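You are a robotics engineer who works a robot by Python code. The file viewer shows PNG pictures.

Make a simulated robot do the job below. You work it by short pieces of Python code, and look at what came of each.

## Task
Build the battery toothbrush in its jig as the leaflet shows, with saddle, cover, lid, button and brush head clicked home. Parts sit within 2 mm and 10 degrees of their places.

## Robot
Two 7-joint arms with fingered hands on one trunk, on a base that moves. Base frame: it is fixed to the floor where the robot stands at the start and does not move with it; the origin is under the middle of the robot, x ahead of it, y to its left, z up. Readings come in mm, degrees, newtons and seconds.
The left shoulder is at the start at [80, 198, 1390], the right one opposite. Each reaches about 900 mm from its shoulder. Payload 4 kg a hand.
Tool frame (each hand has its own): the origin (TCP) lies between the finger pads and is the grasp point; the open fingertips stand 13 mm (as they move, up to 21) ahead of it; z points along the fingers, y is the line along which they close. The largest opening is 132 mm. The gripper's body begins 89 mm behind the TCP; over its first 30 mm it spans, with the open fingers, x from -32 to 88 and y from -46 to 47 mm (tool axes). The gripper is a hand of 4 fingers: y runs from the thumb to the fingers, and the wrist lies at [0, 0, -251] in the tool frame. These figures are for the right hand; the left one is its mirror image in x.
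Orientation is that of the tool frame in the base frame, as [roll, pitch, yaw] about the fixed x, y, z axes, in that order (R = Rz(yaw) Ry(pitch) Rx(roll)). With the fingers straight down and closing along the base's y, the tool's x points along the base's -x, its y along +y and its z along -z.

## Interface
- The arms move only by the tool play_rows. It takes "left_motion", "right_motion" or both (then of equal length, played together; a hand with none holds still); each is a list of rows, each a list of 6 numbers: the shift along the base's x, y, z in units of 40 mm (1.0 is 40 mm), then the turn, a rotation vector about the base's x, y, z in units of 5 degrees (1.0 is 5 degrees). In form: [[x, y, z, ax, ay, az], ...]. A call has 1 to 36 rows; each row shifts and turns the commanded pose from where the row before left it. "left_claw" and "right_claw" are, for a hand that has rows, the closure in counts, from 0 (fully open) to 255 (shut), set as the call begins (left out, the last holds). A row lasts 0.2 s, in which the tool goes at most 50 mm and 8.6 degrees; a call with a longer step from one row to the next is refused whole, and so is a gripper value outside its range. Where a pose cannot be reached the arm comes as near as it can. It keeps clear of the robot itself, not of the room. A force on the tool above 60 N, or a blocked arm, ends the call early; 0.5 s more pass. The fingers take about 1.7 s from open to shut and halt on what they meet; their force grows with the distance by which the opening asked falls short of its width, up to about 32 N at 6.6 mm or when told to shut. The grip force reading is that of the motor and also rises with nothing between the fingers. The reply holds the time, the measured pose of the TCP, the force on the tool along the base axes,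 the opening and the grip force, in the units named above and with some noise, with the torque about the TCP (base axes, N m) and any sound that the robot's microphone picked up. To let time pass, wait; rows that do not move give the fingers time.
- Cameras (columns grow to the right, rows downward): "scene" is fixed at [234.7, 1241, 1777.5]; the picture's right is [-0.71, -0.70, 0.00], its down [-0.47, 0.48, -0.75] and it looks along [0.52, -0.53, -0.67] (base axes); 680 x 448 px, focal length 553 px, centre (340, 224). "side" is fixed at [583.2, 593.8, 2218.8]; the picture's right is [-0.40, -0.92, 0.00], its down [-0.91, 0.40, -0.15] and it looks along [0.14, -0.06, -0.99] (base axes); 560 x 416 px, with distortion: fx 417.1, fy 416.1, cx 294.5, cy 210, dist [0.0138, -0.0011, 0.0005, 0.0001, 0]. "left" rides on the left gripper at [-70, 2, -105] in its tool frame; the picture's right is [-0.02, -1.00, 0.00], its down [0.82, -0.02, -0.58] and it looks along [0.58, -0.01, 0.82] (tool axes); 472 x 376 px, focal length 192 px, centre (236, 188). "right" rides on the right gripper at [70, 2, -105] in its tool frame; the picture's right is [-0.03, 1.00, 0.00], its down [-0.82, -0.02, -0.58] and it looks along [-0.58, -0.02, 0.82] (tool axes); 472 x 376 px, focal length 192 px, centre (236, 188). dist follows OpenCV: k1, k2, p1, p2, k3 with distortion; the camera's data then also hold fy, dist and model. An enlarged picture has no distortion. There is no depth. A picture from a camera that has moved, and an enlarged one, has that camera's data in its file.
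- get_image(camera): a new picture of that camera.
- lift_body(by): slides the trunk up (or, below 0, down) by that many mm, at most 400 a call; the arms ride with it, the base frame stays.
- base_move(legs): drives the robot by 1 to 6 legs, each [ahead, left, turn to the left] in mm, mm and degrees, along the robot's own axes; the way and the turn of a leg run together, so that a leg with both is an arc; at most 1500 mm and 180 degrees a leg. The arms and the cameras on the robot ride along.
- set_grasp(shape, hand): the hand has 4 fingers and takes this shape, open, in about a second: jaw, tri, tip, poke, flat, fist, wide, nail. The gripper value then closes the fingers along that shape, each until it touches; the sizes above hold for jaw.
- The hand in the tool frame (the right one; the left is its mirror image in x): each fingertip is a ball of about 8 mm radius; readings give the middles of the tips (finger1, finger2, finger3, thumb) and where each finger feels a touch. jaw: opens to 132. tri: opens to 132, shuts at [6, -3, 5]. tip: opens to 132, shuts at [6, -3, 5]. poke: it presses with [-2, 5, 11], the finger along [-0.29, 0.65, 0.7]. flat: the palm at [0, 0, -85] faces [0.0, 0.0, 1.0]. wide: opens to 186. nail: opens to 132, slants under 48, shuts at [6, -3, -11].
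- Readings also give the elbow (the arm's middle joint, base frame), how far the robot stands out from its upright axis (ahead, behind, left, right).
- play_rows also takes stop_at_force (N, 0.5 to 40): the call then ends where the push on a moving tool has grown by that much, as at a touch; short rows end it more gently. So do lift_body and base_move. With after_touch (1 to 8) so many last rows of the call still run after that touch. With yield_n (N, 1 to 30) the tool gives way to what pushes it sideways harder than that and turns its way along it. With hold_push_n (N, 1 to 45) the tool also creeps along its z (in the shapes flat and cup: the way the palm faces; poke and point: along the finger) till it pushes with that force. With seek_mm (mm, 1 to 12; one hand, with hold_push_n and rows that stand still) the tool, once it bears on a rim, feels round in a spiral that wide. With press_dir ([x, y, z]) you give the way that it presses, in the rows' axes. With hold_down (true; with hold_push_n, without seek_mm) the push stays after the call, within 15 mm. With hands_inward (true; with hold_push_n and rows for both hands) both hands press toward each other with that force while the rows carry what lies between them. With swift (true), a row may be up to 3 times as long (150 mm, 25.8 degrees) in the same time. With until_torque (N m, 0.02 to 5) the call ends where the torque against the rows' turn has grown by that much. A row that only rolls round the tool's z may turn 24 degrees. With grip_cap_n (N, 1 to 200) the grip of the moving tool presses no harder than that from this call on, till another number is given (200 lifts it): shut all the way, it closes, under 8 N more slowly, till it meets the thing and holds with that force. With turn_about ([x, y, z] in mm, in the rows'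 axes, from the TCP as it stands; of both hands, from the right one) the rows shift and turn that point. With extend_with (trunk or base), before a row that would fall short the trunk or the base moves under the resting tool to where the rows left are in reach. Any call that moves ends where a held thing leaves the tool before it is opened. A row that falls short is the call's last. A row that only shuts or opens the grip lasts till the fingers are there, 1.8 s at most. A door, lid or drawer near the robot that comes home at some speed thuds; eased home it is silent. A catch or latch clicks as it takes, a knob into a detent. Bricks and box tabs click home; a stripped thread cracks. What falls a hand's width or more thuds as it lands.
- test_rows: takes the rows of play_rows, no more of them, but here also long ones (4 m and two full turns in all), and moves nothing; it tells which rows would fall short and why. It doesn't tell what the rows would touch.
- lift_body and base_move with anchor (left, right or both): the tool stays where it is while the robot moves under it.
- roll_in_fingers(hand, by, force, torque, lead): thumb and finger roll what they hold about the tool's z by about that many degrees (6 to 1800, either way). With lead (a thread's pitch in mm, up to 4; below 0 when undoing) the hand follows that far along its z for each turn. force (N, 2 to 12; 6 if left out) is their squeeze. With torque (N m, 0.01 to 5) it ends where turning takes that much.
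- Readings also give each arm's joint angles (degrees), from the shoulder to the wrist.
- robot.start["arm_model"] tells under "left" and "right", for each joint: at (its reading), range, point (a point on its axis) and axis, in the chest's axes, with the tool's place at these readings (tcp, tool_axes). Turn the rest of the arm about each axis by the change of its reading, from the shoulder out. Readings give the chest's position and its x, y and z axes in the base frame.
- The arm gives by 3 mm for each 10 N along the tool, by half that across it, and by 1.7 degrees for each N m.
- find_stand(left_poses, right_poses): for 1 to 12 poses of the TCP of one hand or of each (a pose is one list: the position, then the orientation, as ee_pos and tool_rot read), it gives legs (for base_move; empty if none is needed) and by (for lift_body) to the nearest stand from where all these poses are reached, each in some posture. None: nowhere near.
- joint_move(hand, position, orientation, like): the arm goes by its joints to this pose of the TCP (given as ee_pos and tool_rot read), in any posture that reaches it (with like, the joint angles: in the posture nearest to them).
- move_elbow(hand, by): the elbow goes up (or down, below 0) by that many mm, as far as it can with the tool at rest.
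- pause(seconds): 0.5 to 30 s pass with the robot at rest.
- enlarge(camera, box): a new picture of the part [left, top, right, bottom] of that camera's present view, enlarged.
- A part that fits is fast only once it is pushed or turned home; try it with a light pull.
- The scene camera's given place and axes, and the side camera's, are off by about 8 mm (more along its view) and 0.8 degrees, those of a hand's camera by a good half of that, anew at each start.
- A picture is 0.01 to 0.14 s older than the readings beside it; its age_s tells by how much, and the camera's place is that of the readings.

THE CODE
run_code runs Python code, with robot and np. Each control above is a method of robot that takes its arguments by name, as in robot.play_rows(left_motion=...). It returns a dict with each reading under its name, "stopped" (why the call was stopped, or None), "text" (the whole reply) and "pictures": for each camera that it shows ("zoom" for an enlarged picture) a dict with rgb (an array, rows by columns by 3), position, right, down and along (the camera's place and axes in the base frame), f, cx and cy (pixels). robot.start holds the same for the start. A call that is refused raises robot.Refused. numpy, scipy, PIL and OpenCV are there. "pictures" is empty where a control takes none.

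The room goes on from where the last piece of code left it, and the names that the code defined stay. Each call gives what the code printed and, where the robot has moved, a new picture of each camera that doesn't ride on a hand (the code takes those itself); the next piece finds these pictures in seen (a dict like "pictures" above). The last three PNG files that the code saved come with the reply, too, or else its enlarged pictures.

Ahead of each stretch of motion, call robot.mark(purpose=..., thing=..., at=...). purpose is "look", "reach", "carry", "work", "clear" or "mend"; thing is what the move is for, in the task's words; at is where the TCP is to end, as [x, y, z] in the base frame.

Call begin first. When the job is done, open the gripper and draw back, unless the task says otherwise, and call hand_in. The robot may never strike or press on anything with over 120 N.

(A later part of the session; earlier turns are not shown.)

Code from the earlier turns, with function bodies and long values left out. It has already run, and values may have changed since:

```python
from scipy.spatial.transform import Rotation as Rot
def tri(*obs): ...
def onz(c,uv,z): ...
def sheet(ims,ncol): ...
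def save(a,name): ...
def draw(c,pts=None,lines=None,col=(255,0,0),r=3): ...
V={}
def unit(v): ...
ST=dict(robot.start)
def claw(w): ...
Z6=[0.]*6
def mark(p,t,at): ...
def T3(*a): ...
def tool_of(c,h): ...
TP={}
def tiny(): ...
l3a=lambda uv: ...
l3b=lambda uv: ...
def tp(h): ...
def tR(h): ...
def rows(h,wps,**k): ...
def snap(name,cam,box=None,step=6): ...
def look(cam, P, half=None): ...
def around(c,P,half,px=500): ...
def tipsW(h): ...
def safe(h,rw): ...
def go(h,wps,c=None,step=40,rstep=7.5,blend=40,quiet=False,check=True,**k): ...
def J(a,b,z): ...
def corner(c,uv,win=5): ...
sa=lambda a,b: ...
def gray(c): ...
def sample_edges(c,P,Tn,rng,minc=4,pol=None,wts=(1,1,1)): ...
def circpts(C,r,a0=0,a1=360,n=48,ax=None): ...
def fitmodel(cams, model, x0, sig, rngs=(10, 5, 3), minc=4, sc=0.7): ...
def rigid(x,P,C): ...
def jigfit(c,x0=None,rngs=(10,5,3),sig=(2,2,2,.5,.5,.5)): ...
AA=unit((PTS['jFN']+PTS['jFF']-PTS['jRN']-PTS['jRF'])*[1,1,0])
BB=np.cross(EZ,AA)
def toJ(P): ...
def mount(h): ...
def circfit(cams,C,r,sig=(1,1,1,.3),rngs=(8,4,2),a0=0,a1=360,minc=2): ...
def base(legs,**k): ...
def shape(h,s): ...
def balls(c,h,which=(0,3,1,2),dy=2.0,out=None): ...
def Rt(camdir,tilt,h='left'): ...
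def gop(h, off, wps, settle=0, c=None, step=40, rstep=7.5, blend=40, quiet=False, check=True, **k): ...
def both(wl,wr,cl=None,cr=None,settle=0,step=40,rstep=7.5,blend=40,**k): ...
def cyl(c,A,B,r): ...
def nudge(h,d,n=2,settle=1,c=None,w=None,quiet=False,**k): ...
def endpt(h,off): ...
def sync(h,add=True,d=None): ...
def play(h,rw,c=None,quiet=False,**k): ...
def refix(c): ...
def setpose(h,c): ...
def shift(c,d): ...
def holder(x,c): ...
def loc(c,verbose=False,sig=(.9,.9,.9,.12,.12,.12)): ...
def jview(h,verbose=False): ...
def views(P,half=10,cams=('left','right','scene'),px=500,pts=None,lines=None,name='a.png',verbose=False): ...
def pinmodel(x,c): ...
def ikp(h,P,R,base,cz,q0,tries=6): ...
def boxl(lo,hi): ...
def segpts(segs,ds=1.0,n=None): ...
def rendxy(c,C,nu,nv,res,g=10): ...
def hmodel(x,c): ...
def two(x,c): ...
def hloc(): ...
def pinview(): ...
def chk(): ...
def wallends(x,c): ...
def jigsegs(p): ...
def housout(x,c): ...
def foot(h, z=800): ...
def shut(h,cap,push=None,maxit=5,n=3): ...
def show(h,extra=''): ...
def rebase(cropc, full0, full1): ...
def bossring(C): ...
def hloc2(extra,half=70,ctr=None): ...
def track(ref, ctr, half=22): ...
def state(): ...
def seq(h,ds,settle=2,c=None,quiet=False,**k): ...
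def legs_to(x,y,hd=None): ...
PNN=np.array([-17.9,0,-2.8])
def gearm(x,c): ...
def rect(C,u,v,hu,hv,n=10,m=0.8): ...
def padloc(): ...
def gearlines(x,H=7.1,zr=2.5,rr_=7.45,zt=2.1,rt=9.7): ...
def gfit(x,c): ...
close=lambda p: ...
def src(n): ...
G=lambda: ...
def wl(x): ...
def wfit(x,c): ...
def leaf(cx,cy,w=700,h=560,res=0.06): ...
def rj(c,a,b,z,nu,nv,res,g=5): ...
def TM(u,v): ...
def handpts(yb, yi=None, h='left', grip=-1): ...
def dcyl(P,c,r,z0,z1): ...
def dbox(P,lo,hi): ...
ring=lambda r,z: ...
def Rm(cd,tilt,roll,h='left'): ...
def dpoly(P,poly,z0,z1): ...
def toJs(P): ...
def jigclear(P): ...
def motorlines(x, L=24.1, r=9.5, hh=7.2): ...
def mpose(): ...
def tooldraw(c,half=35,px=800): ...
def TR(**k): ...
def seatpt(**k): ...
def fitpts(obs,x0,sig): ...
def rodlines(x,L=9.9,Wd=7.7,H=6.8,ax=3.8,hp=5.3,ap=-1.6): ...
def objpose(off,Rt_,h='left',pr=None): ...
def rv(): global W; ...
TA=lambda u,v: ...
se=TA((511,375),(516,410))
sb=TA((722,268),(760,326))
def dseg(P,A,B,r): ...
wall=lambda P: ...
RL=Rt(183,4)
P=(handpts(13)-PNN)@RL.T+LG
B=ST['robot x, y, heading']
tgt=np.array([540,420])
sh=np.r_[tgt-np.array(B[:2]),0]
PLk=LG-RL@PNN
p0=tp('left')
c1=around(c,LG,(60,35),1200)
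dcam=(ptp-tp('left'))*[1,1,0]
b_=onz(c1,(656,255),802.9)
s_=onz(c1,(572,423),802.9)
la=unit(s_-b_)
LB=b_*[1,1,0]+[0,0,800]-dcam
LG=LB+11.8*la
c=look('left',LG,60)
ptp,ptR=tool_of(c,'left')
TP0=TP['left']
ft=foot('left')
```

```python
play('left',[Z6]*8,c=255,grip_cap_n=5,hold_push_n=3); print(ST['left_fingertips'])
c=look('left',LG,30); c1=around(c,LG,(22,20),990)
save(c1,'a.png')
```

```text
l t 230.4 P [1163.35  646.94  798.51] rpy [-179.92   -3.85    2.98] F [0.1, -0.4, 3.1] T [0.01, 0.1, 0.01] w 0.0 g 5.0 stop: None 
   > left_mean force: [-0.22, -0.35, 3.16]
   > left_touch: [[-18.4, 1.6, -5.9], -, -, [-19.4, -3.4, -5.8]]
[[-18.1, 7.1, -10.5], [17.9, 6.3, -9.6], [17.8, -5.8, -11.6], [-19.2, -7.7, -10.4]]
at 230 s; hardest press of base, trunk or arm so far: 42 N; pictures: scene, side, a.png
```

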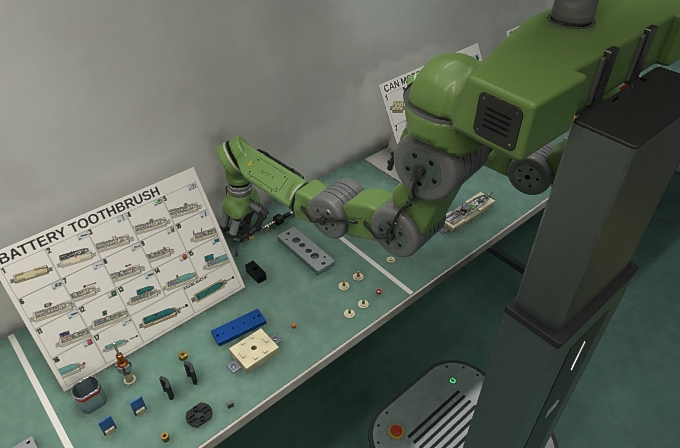

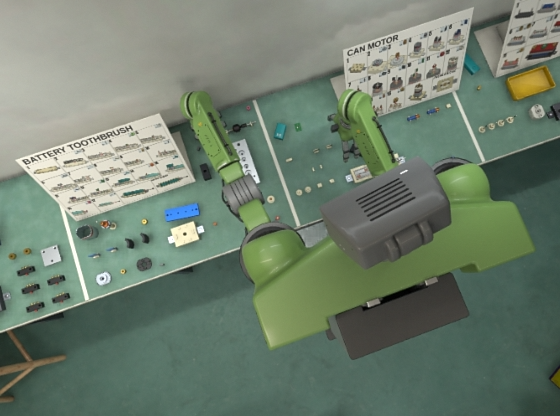

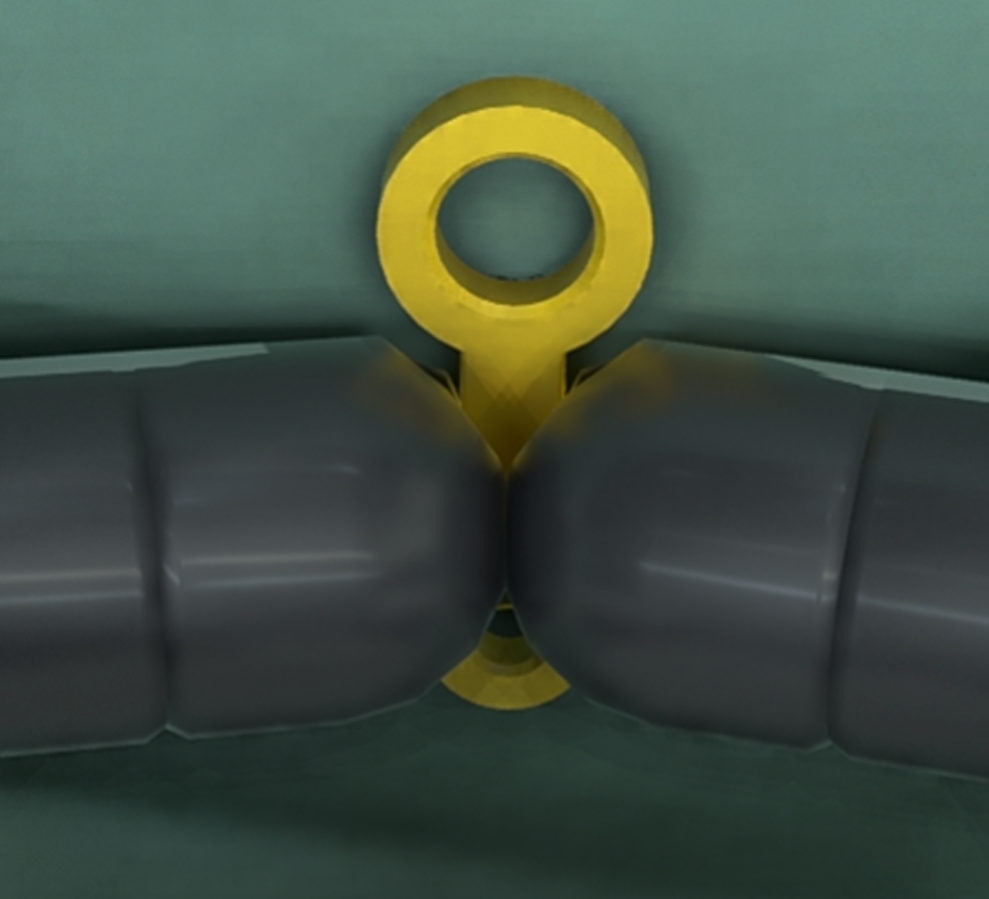

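```python
ptp,ptR=tool_of(c,'left')
b_=onz(c1,(515,231),802.9); e_=onz(c1,(506,709),802.9); print(np.linalg.norm(b_-e_)); la=unit(e_-b_); hdl=np.degrees(np.arctan2(la[1],la[0])); print(hdl)
offL=ptR.T@(b_-[0,0,2.9]-ptp); RLt=ptR.T@Rot.from_euler('z',hdl,degrees=True).as_matrix(); print(offL)
def linklines(x):
    R=Rot.from_euler('ZYX',[x[3],-x[4],x[5]],degrees=True).as_matrix(); a,b,u=R.T; o=x[:3]
    return [list(circpts(o+s*a+z*u,r,0,360,32,(a,b))[0]) for s,z,r in((0,2.9,5.7),(0,0,5.7),(0,2.9,3.7),(20,2.9,3.9),(20,2.9,1.9))]
RJ=Rot.from_euler('z',265.16,degrees=True).as_matrix()@RLt.T; LT=J(30.1,0.35,823.2)
mark('carry','link',LT+[0,0,1.5]-RJ@offL)
seq('left',[[0,0,6],[0,0,8],[0,0,8]],settle=1)
c2=look('left',tp('left'),40)
def ld(c): 
    x=objpose(offL,RLt,pr=tool_of(c,'left')); return draw(around(c,x[:3]+10*la,(14,20),560),None,linklines(x))
save(sheet([ld(c),ld(c2)],2),'a.png')
```

```text
24.086419940338963
2.9766050066809666
[-29.99  -0.45  -3.66]
l t 231.4 P [1163.56  646.79  819.94] rpy [-179.92   -3.88    2.94] F [0.5, 0.0, 0.4] T [0.0, 0.0, 0.01] w 0.0 g 4.8 stop: None 
   > left_touch: [[-19.3, 0.7, -4.6], -, -, [-19.4, -3.4, -4.3]]
at 231 s; hardest press of base, trunk or arm so far: 42 N; pictures: scene, side, a.png
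```

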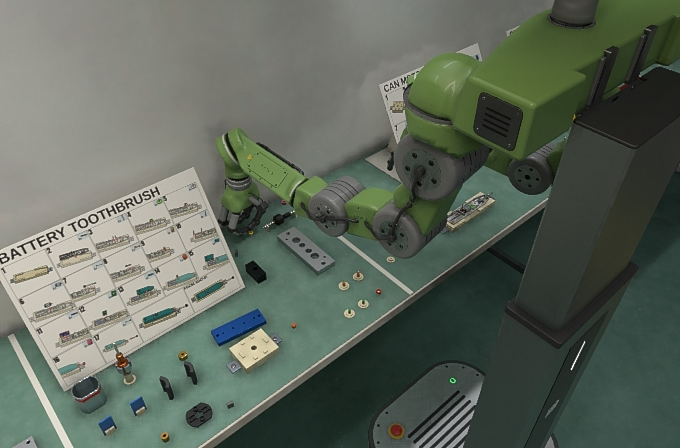

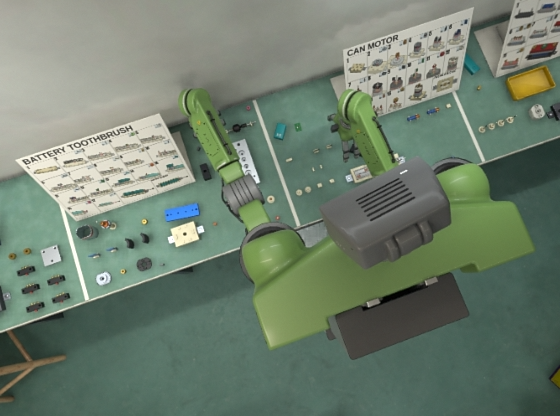

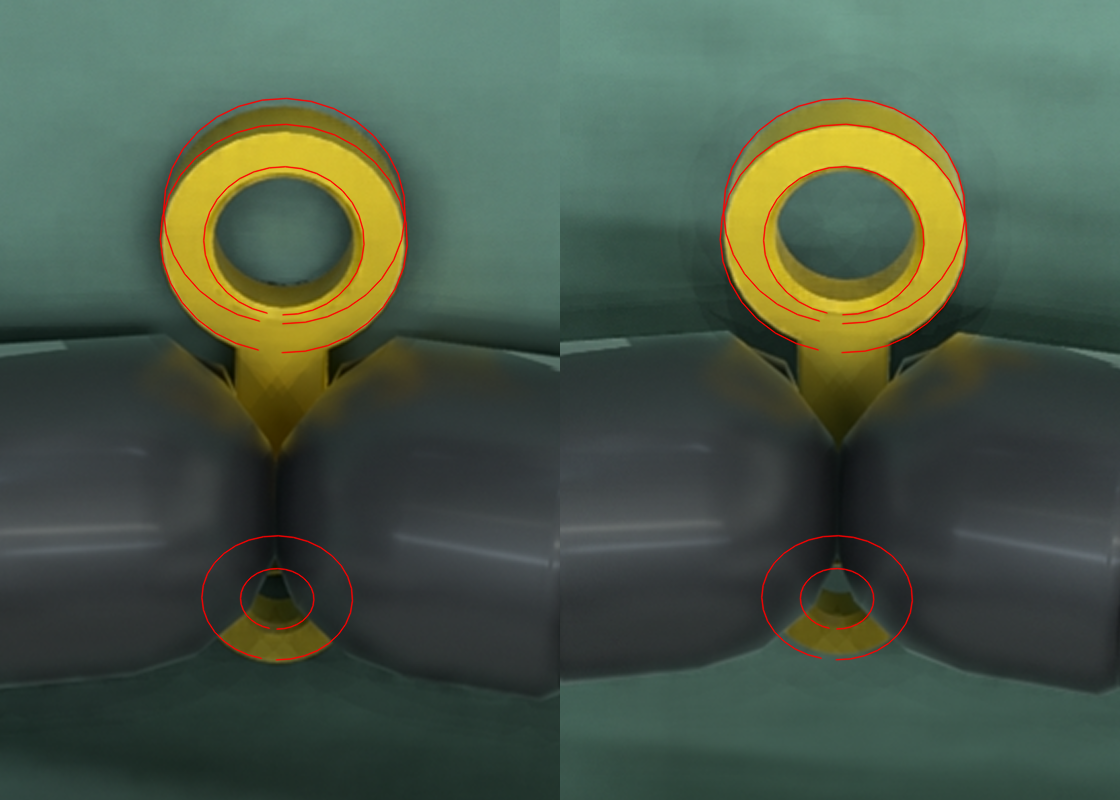

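```python
B=ST['robot x, y, heading']; tgt=np.array([372,107]); sh=np.r_[np.array(B[:2])-tgt,0]
p0=tp('left')+tR('left')@offL
gop('left',offL,[(p0+[-10,0,45],None),(LT+[0,0,50]+sh,RJ)],blend=30)
base(legs_to(*tgt))
W=views(J(40,0,850),40,px=600,verbose=True,lines=lambda c:linklines(objpose(offL,RLt)))
x=objpose(offL,RLt); print(toJ(x[:3]),x[3:])
```

```text
l t 235.0 P [957.15 428.06 871.89] rpy [179.96  -4.35 -94.81] F [-1.0, 0.0, 0.5] T [0.0, 0.01, 0.02] w 0.0 g 5.4 stop: None pt [960.13 458.09 873.27]
   > left_touch: [[-18.6, 1.6, -4.1], -, -, [-19.2, -3.7, -3.7]]
base [372.2, 109.4, -4.3] None L [792.59 114.49 871.41] R [757.15 -56.71 904.18]
loc left [-0.72  0.16 -0.4  -0.12  0.01 -0.11] (119, 1.0, 0.08)
loc right [ 0.43  0.29  1.03 -0.09 -0.04  0.22] (154, 0.99, 0.11)
[ 33.23   3.9  873.13] [-94.58   0.29  -0.21]
at 238 s; hardest press of base, trunk or arm so far: 42 N; pictures: scene, side, a.png
```

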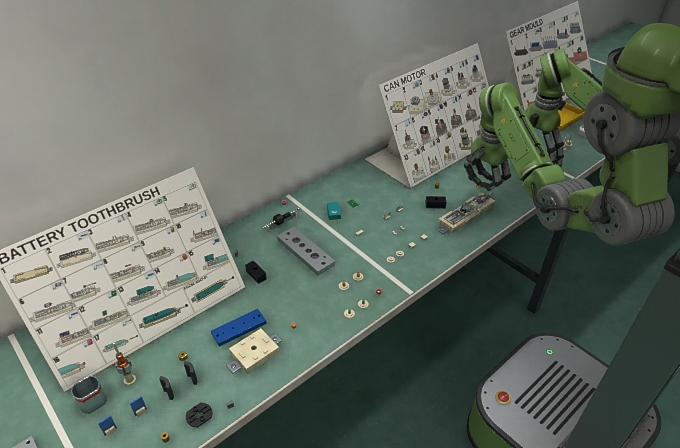

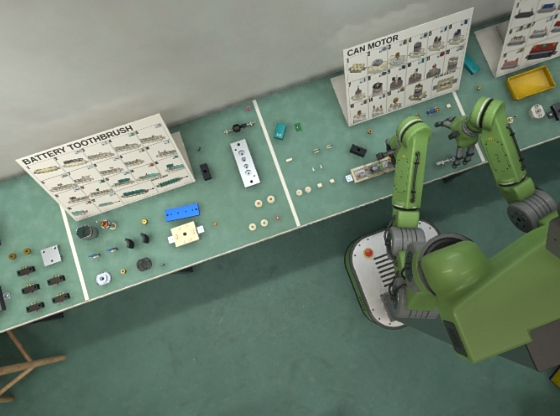

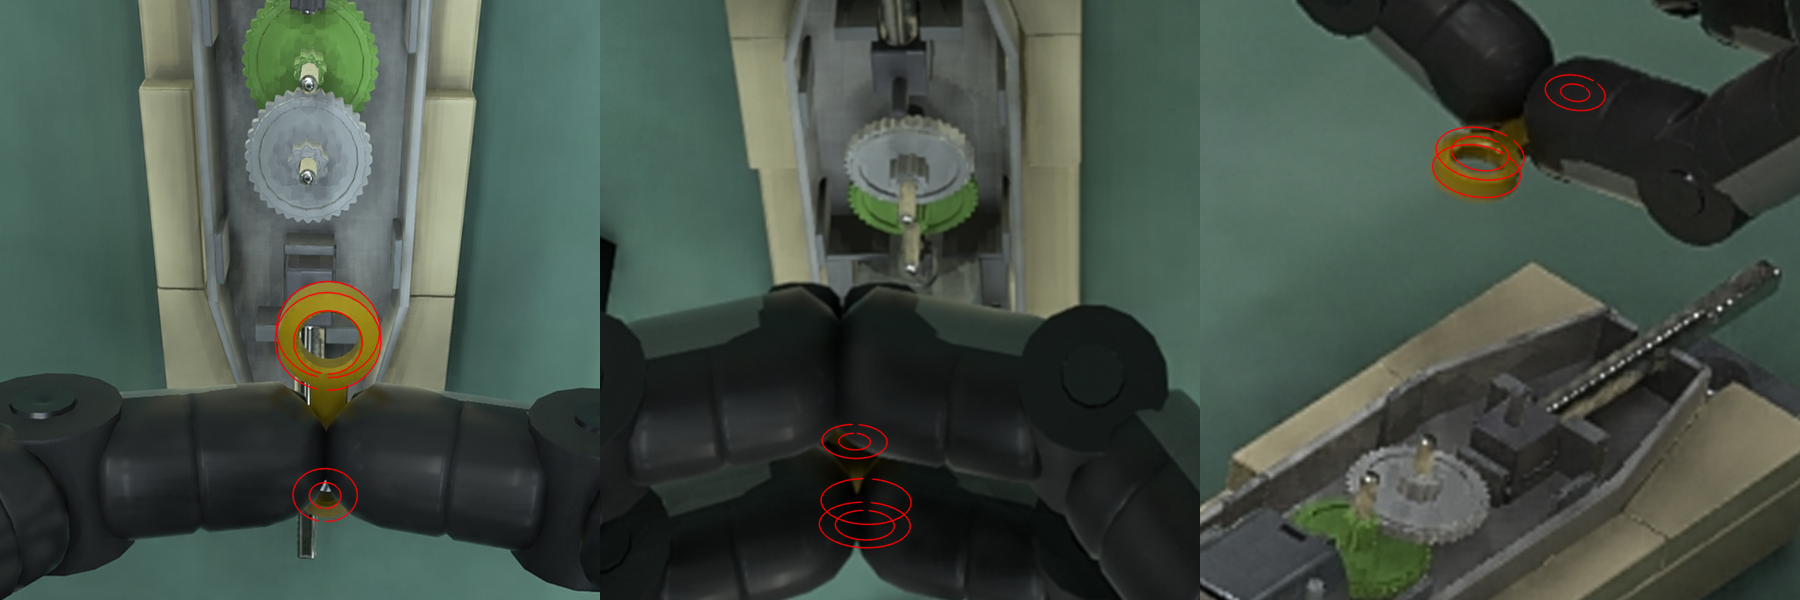

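```python
p2,e=tri((W['left'],(307,177)),(W['right'],(307,218)),(W['scene'],(228,438))); print(toJ(p2),e)
pr,e=tri((W['right'],(300,111)),(W['scene'],(318,383))); print(toJ(pr),e)
LT=J(30.15,0.35,823.2); RJ=Rot.from_euler('z',265.16+0.6,degrees=True).as_matrix()@RLt.T
gop('left',offL,[(LT+[0,0,22],RJ),(LT+[0,0,7.0],RJ)],settle=2,step=14,blend=8)
def lv(half=20):
    global W
    W=views(J(39,0,828),half,px=600,verbose=True,lines=lambda c:linklines(objpose(offL,RLt)),pts=[p2,pr])
    x=objpose(offL,RLt); R=tR('left')@RLt; print(toJ(x[:3]),toJ(x[:3]+20*R[:,0]),x[3:])
lv()
```

```text
[ 29.87   0.35 831.54] [0.08, 0.11, 0.12]
[ 51.09   0.92 829.2 ] [0.61, 0.61]
l t 239.2 P [790.29 118.07 828.58] rpy [-179.9    -3.94  -94.11] F [-0.8, 0.6, 0.9] T [0.0, 0.04, -0.04] w 0.0 g 4.9 stop: None pt [792.9  148.13 830.18]
   > left_mean force: [0.01, 0.34, 0.44]
   > left_touch: [[-18.9, 0.8, -4.9], -, -, [-19.0, -3.0, -3.7]]
loc left [-0.41 -1.51 -0.1   0.14 -0.02  0.03] (120, 0.99, 0.14)
loc right [-0.13 -0.94 -0.05 -0.03  0.01  0.14] (228, 0.95, 0.2)
[ 28.68   0.42 830.4 ] [ 48.68   0.66 830.48] [-94.13   0.23   0.01]
at 239 s; hardest press of base, trunk or arm so far: 42 N; pictures: scene, side, a.png
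```

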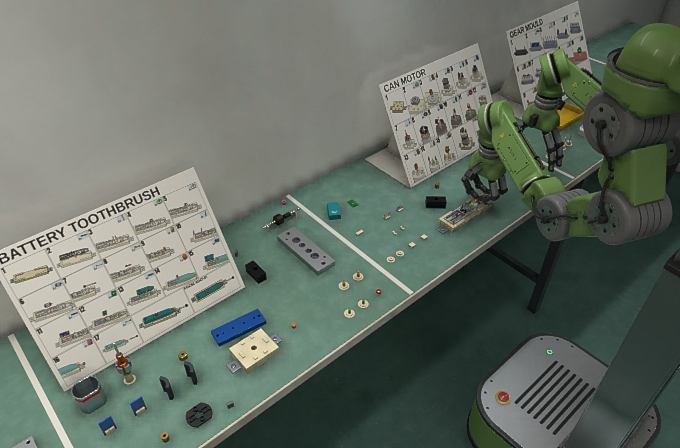

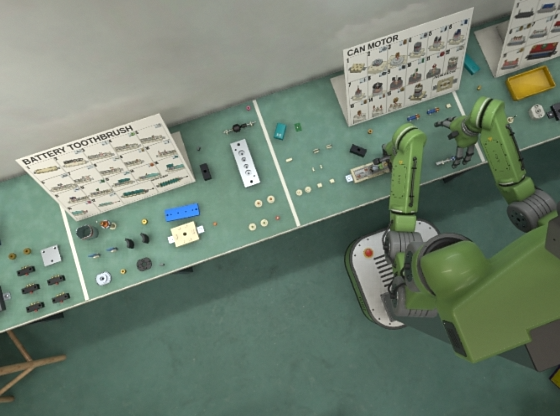

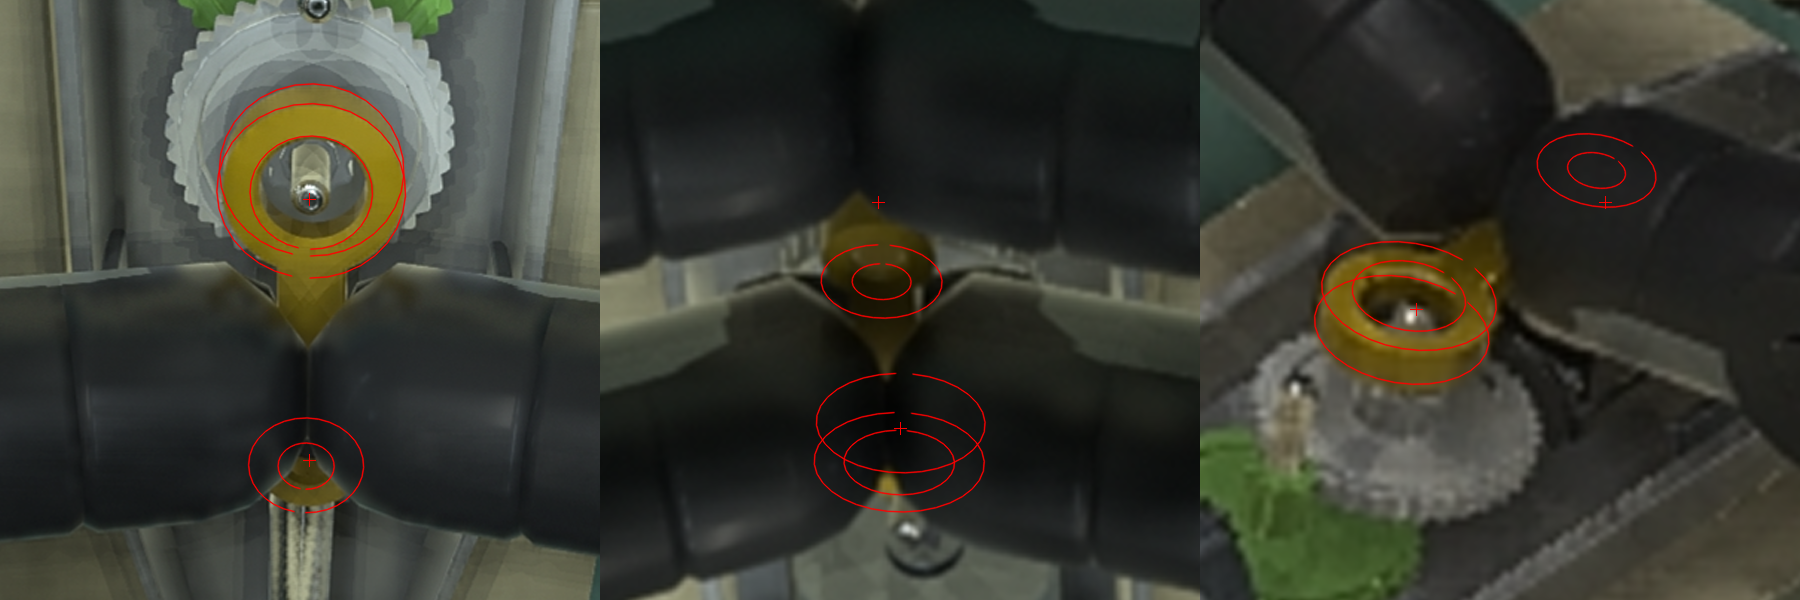

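```python
offL=offL+tR('left').T@(0.1*BB+[0,0,-0.35]); pr=J(50.5,0.73,828.8)
r=seq('left',[1.5*AA-0.1*BB+[0,0,-0.3],[0,0,0],[0,0,-1.0],[0,0,-1.0]],settle=2,stop_at_force=1.5)
lv()
```

```text
l t 240.6 P [790.32 117.73 826.26] rpy [-179.87   -4.02  -94.21] F [0.2, 0.0, -0.1] T [0.01, 0.02, 0.0] w 0.0 g 4.9 stop: None 
   > left_mean force: [-0.02, 0.04, -0.07]
   > left_touch: [[-19.4, 1.5, -3.5], -, -, [-19.6, -2.7, -3.4]]
loc left [-0.57  0.11  0.1   0.11 -0.02 -0.07] (123, 0.93, 0.2)
loc right [ 0.46  0.01 -0.21  0.02  0.02  0.15] (216, 0.91, 0.17)
[ 30.57   1.   827.45] [ 50.56   1.24 827.54] [-94.14   0.28   0.04]
at 241 s; hardest press of base, trunk or arm so far: 42 N; pictures: scene, side, a.png
```

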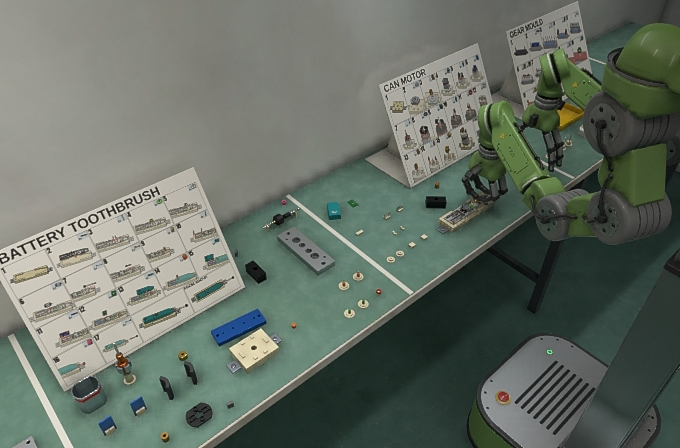

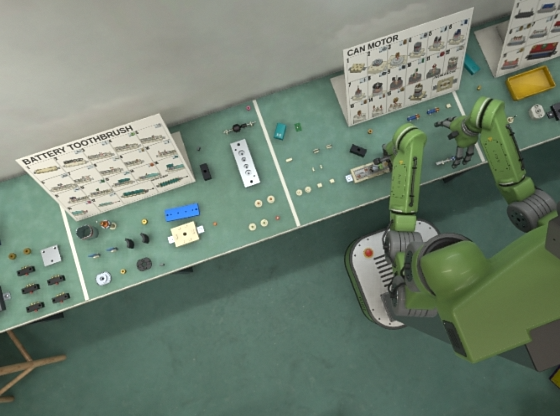

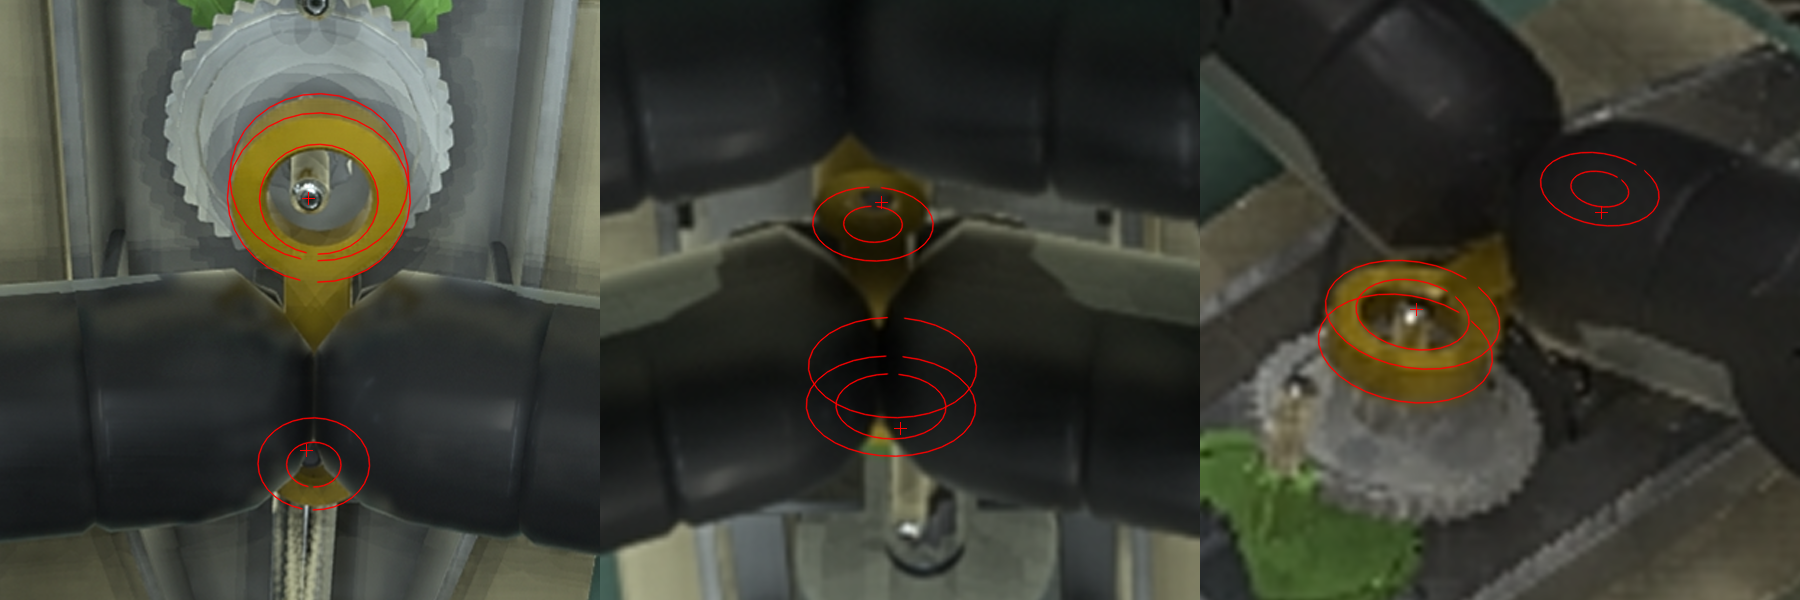

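```python
r=seq('left',[-0.55*AA-0.6*BB+[0,0,-0.3],[0,0,0],[0,0,-1.0],[0,0,-1.0]],settle=2,stop_at_force=1.5)
lv()
```

```text
l t 242.2 P [790.04 118.14 823.92] rpy [180.    -3.97 -94.15] F [-0.6, 0.1, 0.6] T [0.01, -0.01, 0.01] w 0.0 g 4.7 stop: None 
   > left_mean force: [0.03, -0.1, 0.03]
   > left_touch: [[-15.2, 1.1, -3.9], -, -, [-15.8, -2.7, -4.8]]
loc left [ 0.14 -0.1  -0.2  -0.13 -0.13 -0.03] (101, 0.95, 0.19)
loc right [ 0.46 -0.12 -0.23  0.04  0.01  0.17] (219, 0.89, 0.15)
[ 29.64  -0.33 825.25] [ 49.64  -0.08 825.25] [-94.13  -0.    -0.22]
at 242 s; hardest press of base, trunk or arm so far: 42 N; pictures: scene, side, a.png
```

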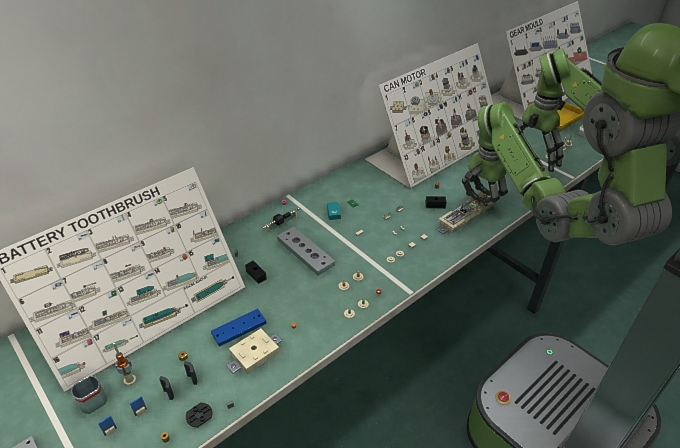

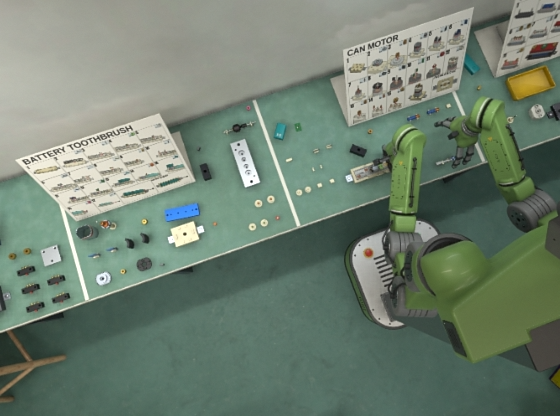

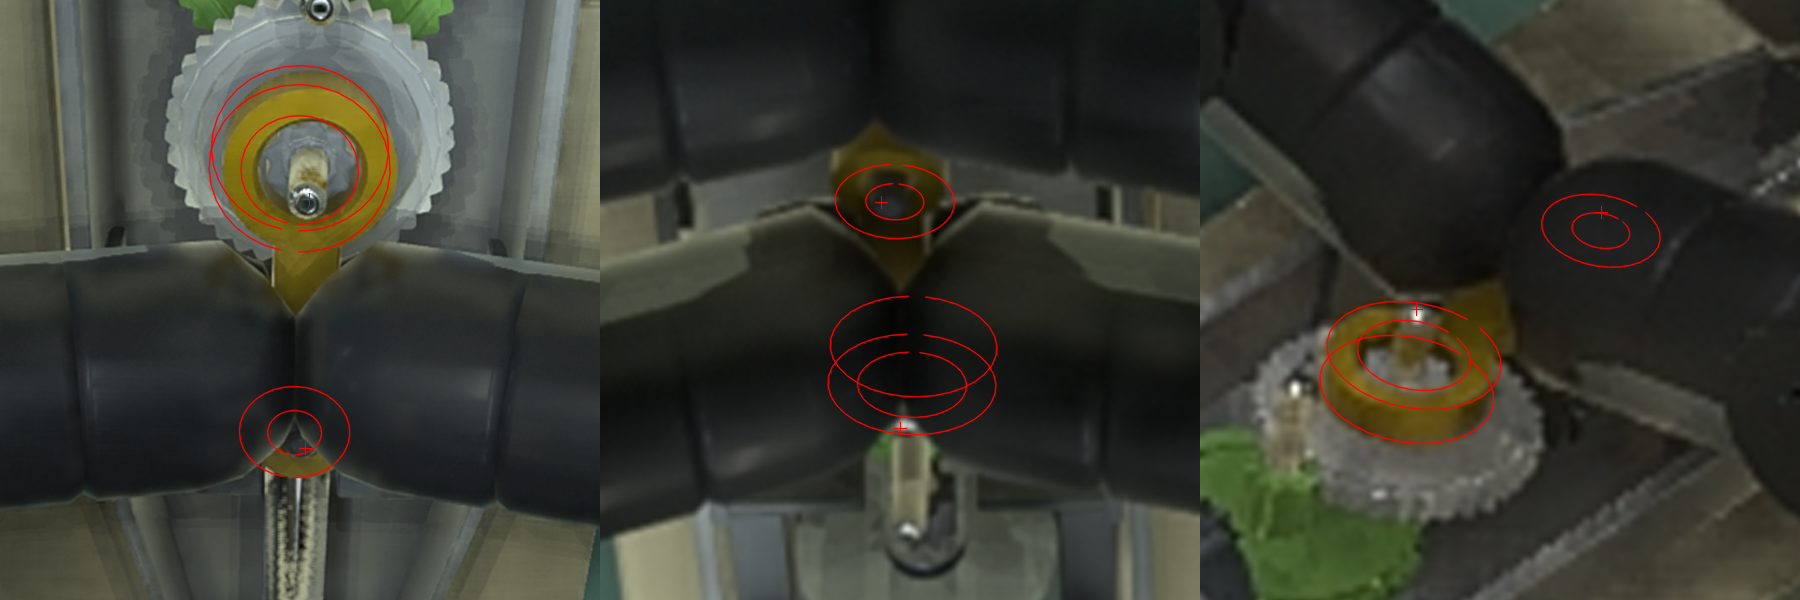

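```python
mark('clear','link',tp('left'))
play('left',[Z6]*4,c=claw(8))
W=views(J(39,0,826),20,px=600,verbose=True,lines=lambda c:linklines(np.r_[J(30,0.3,823.2),265.5,0,0]))
SD=np.array([913,-286,805.]); cs=look('scene',SD,30); ca=look('side',SD,30)
Wd={'s':around(cs,SD,20,600),'t':around(ca,SD,20,600),'R2':around(V['R2'],SD,20,600)}
save(sheet([Wd['s'],Wd['t'],Wd['R2'],leaf(1160,490,600,600,.06),leaf(1287,356,600,600,.03),leaf(1560,520,600,600,.07)],3),'b.png')
save(rendxy(V['SA'],(880,-240,800),1400,1100,0.3,20),'c.png')
```

```text
l t 244.0 P [789.54 118.48 823.91] rpy [180.    -3.96 -94.15] F [-1.1, -0.1, -0.4] T [-0.02, 0.0, 0.01] w 6.8 g 0.0 stop: None 
   > left_mean force: [0.09, -0.03, -0.35]
loc left [ 0.03  0.34 -0.31 -0.19  0.07 -0.03] (103, 0.97, 0.17)
loc right [ 0.1  -0.33  0.51 -0.01  0.02  0.13] (212, 0.98, 0.17)
at 244 s; hardest press of base, trunk or arm so far: 42 N; pictures: scene, side, a.png, b.png, c.png
```

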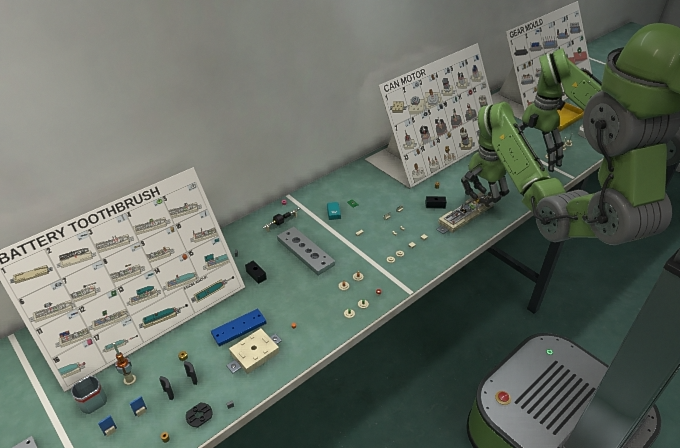

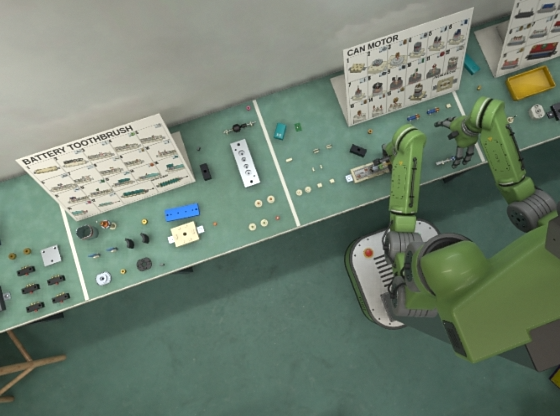

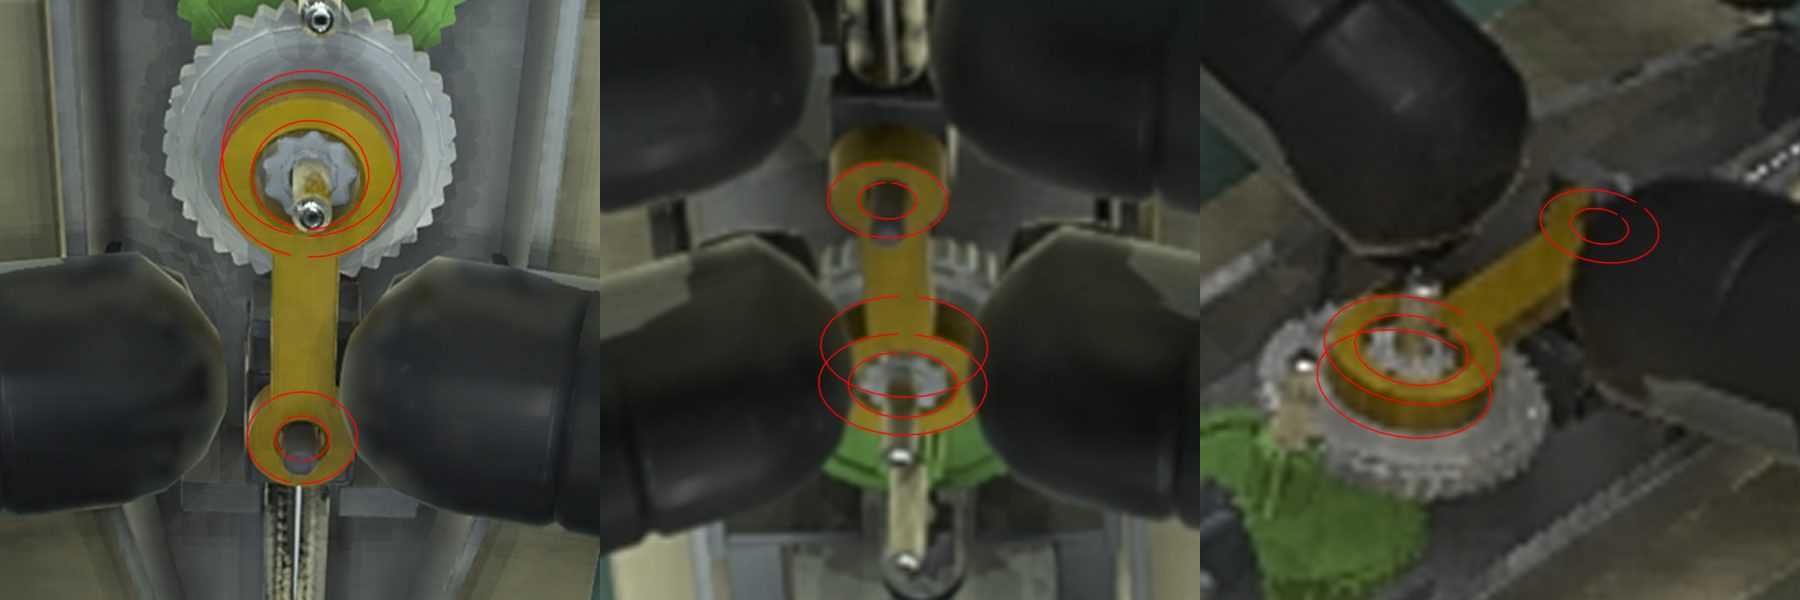

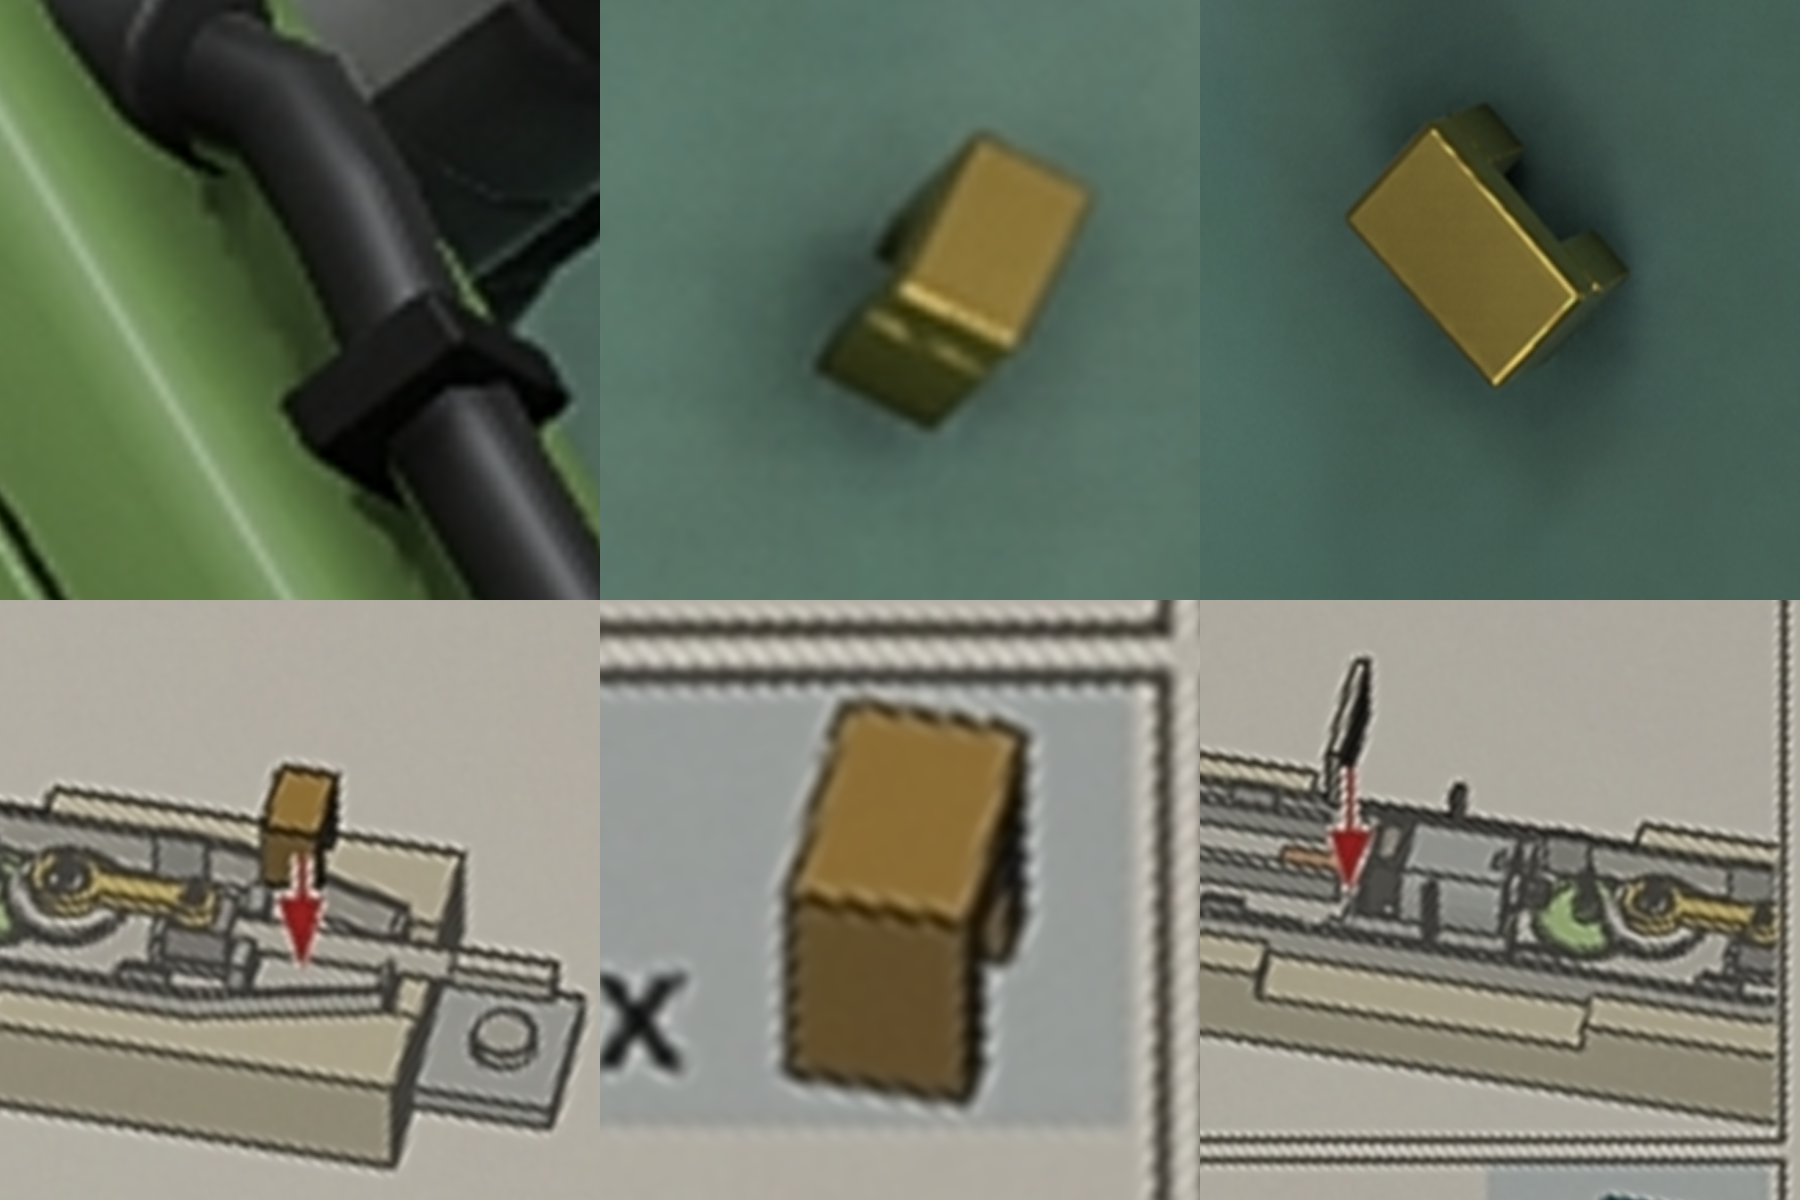

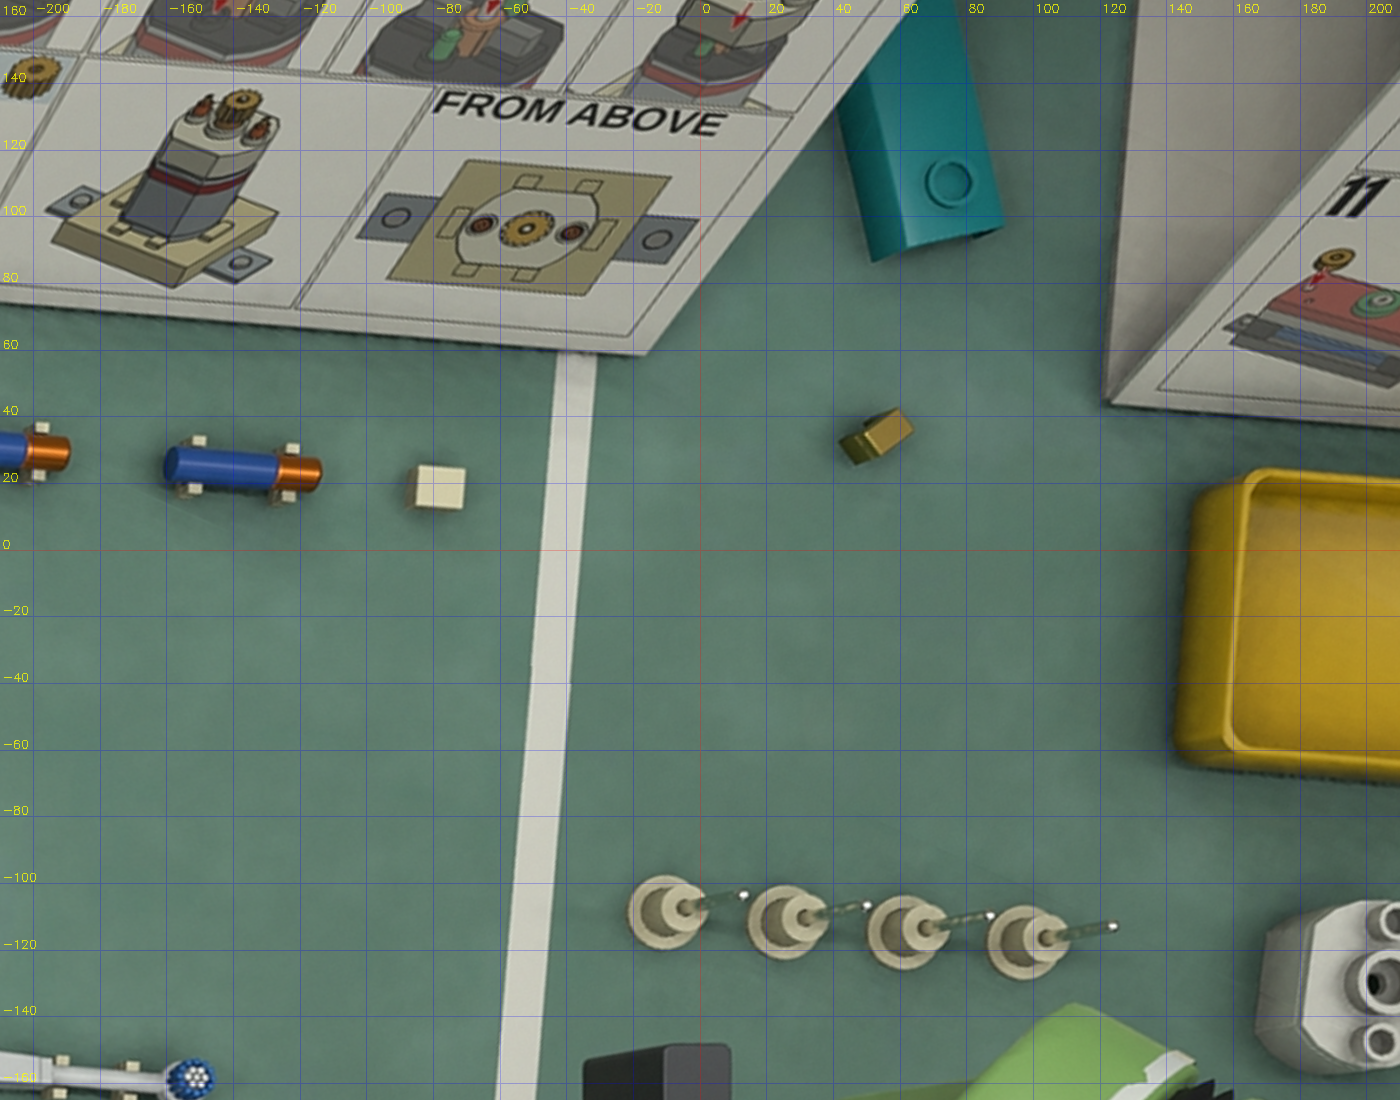

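```python
L9_=leaf(1135,495,1100,700,.045); L12_=leaf(575,795,1100,700,.045); L13_=leaf(880,765,1100,700,.045); L11_=leaf(290,790,1100,700,.045)
save(sheet([L9_,L12_],1),'a.png'); save(sheet([L13_,L11_],1),'b.png')
```

```text
at 244 s; hardest press of base, trunk or arm so far: 42 N; pictures: a.png, b.png
```

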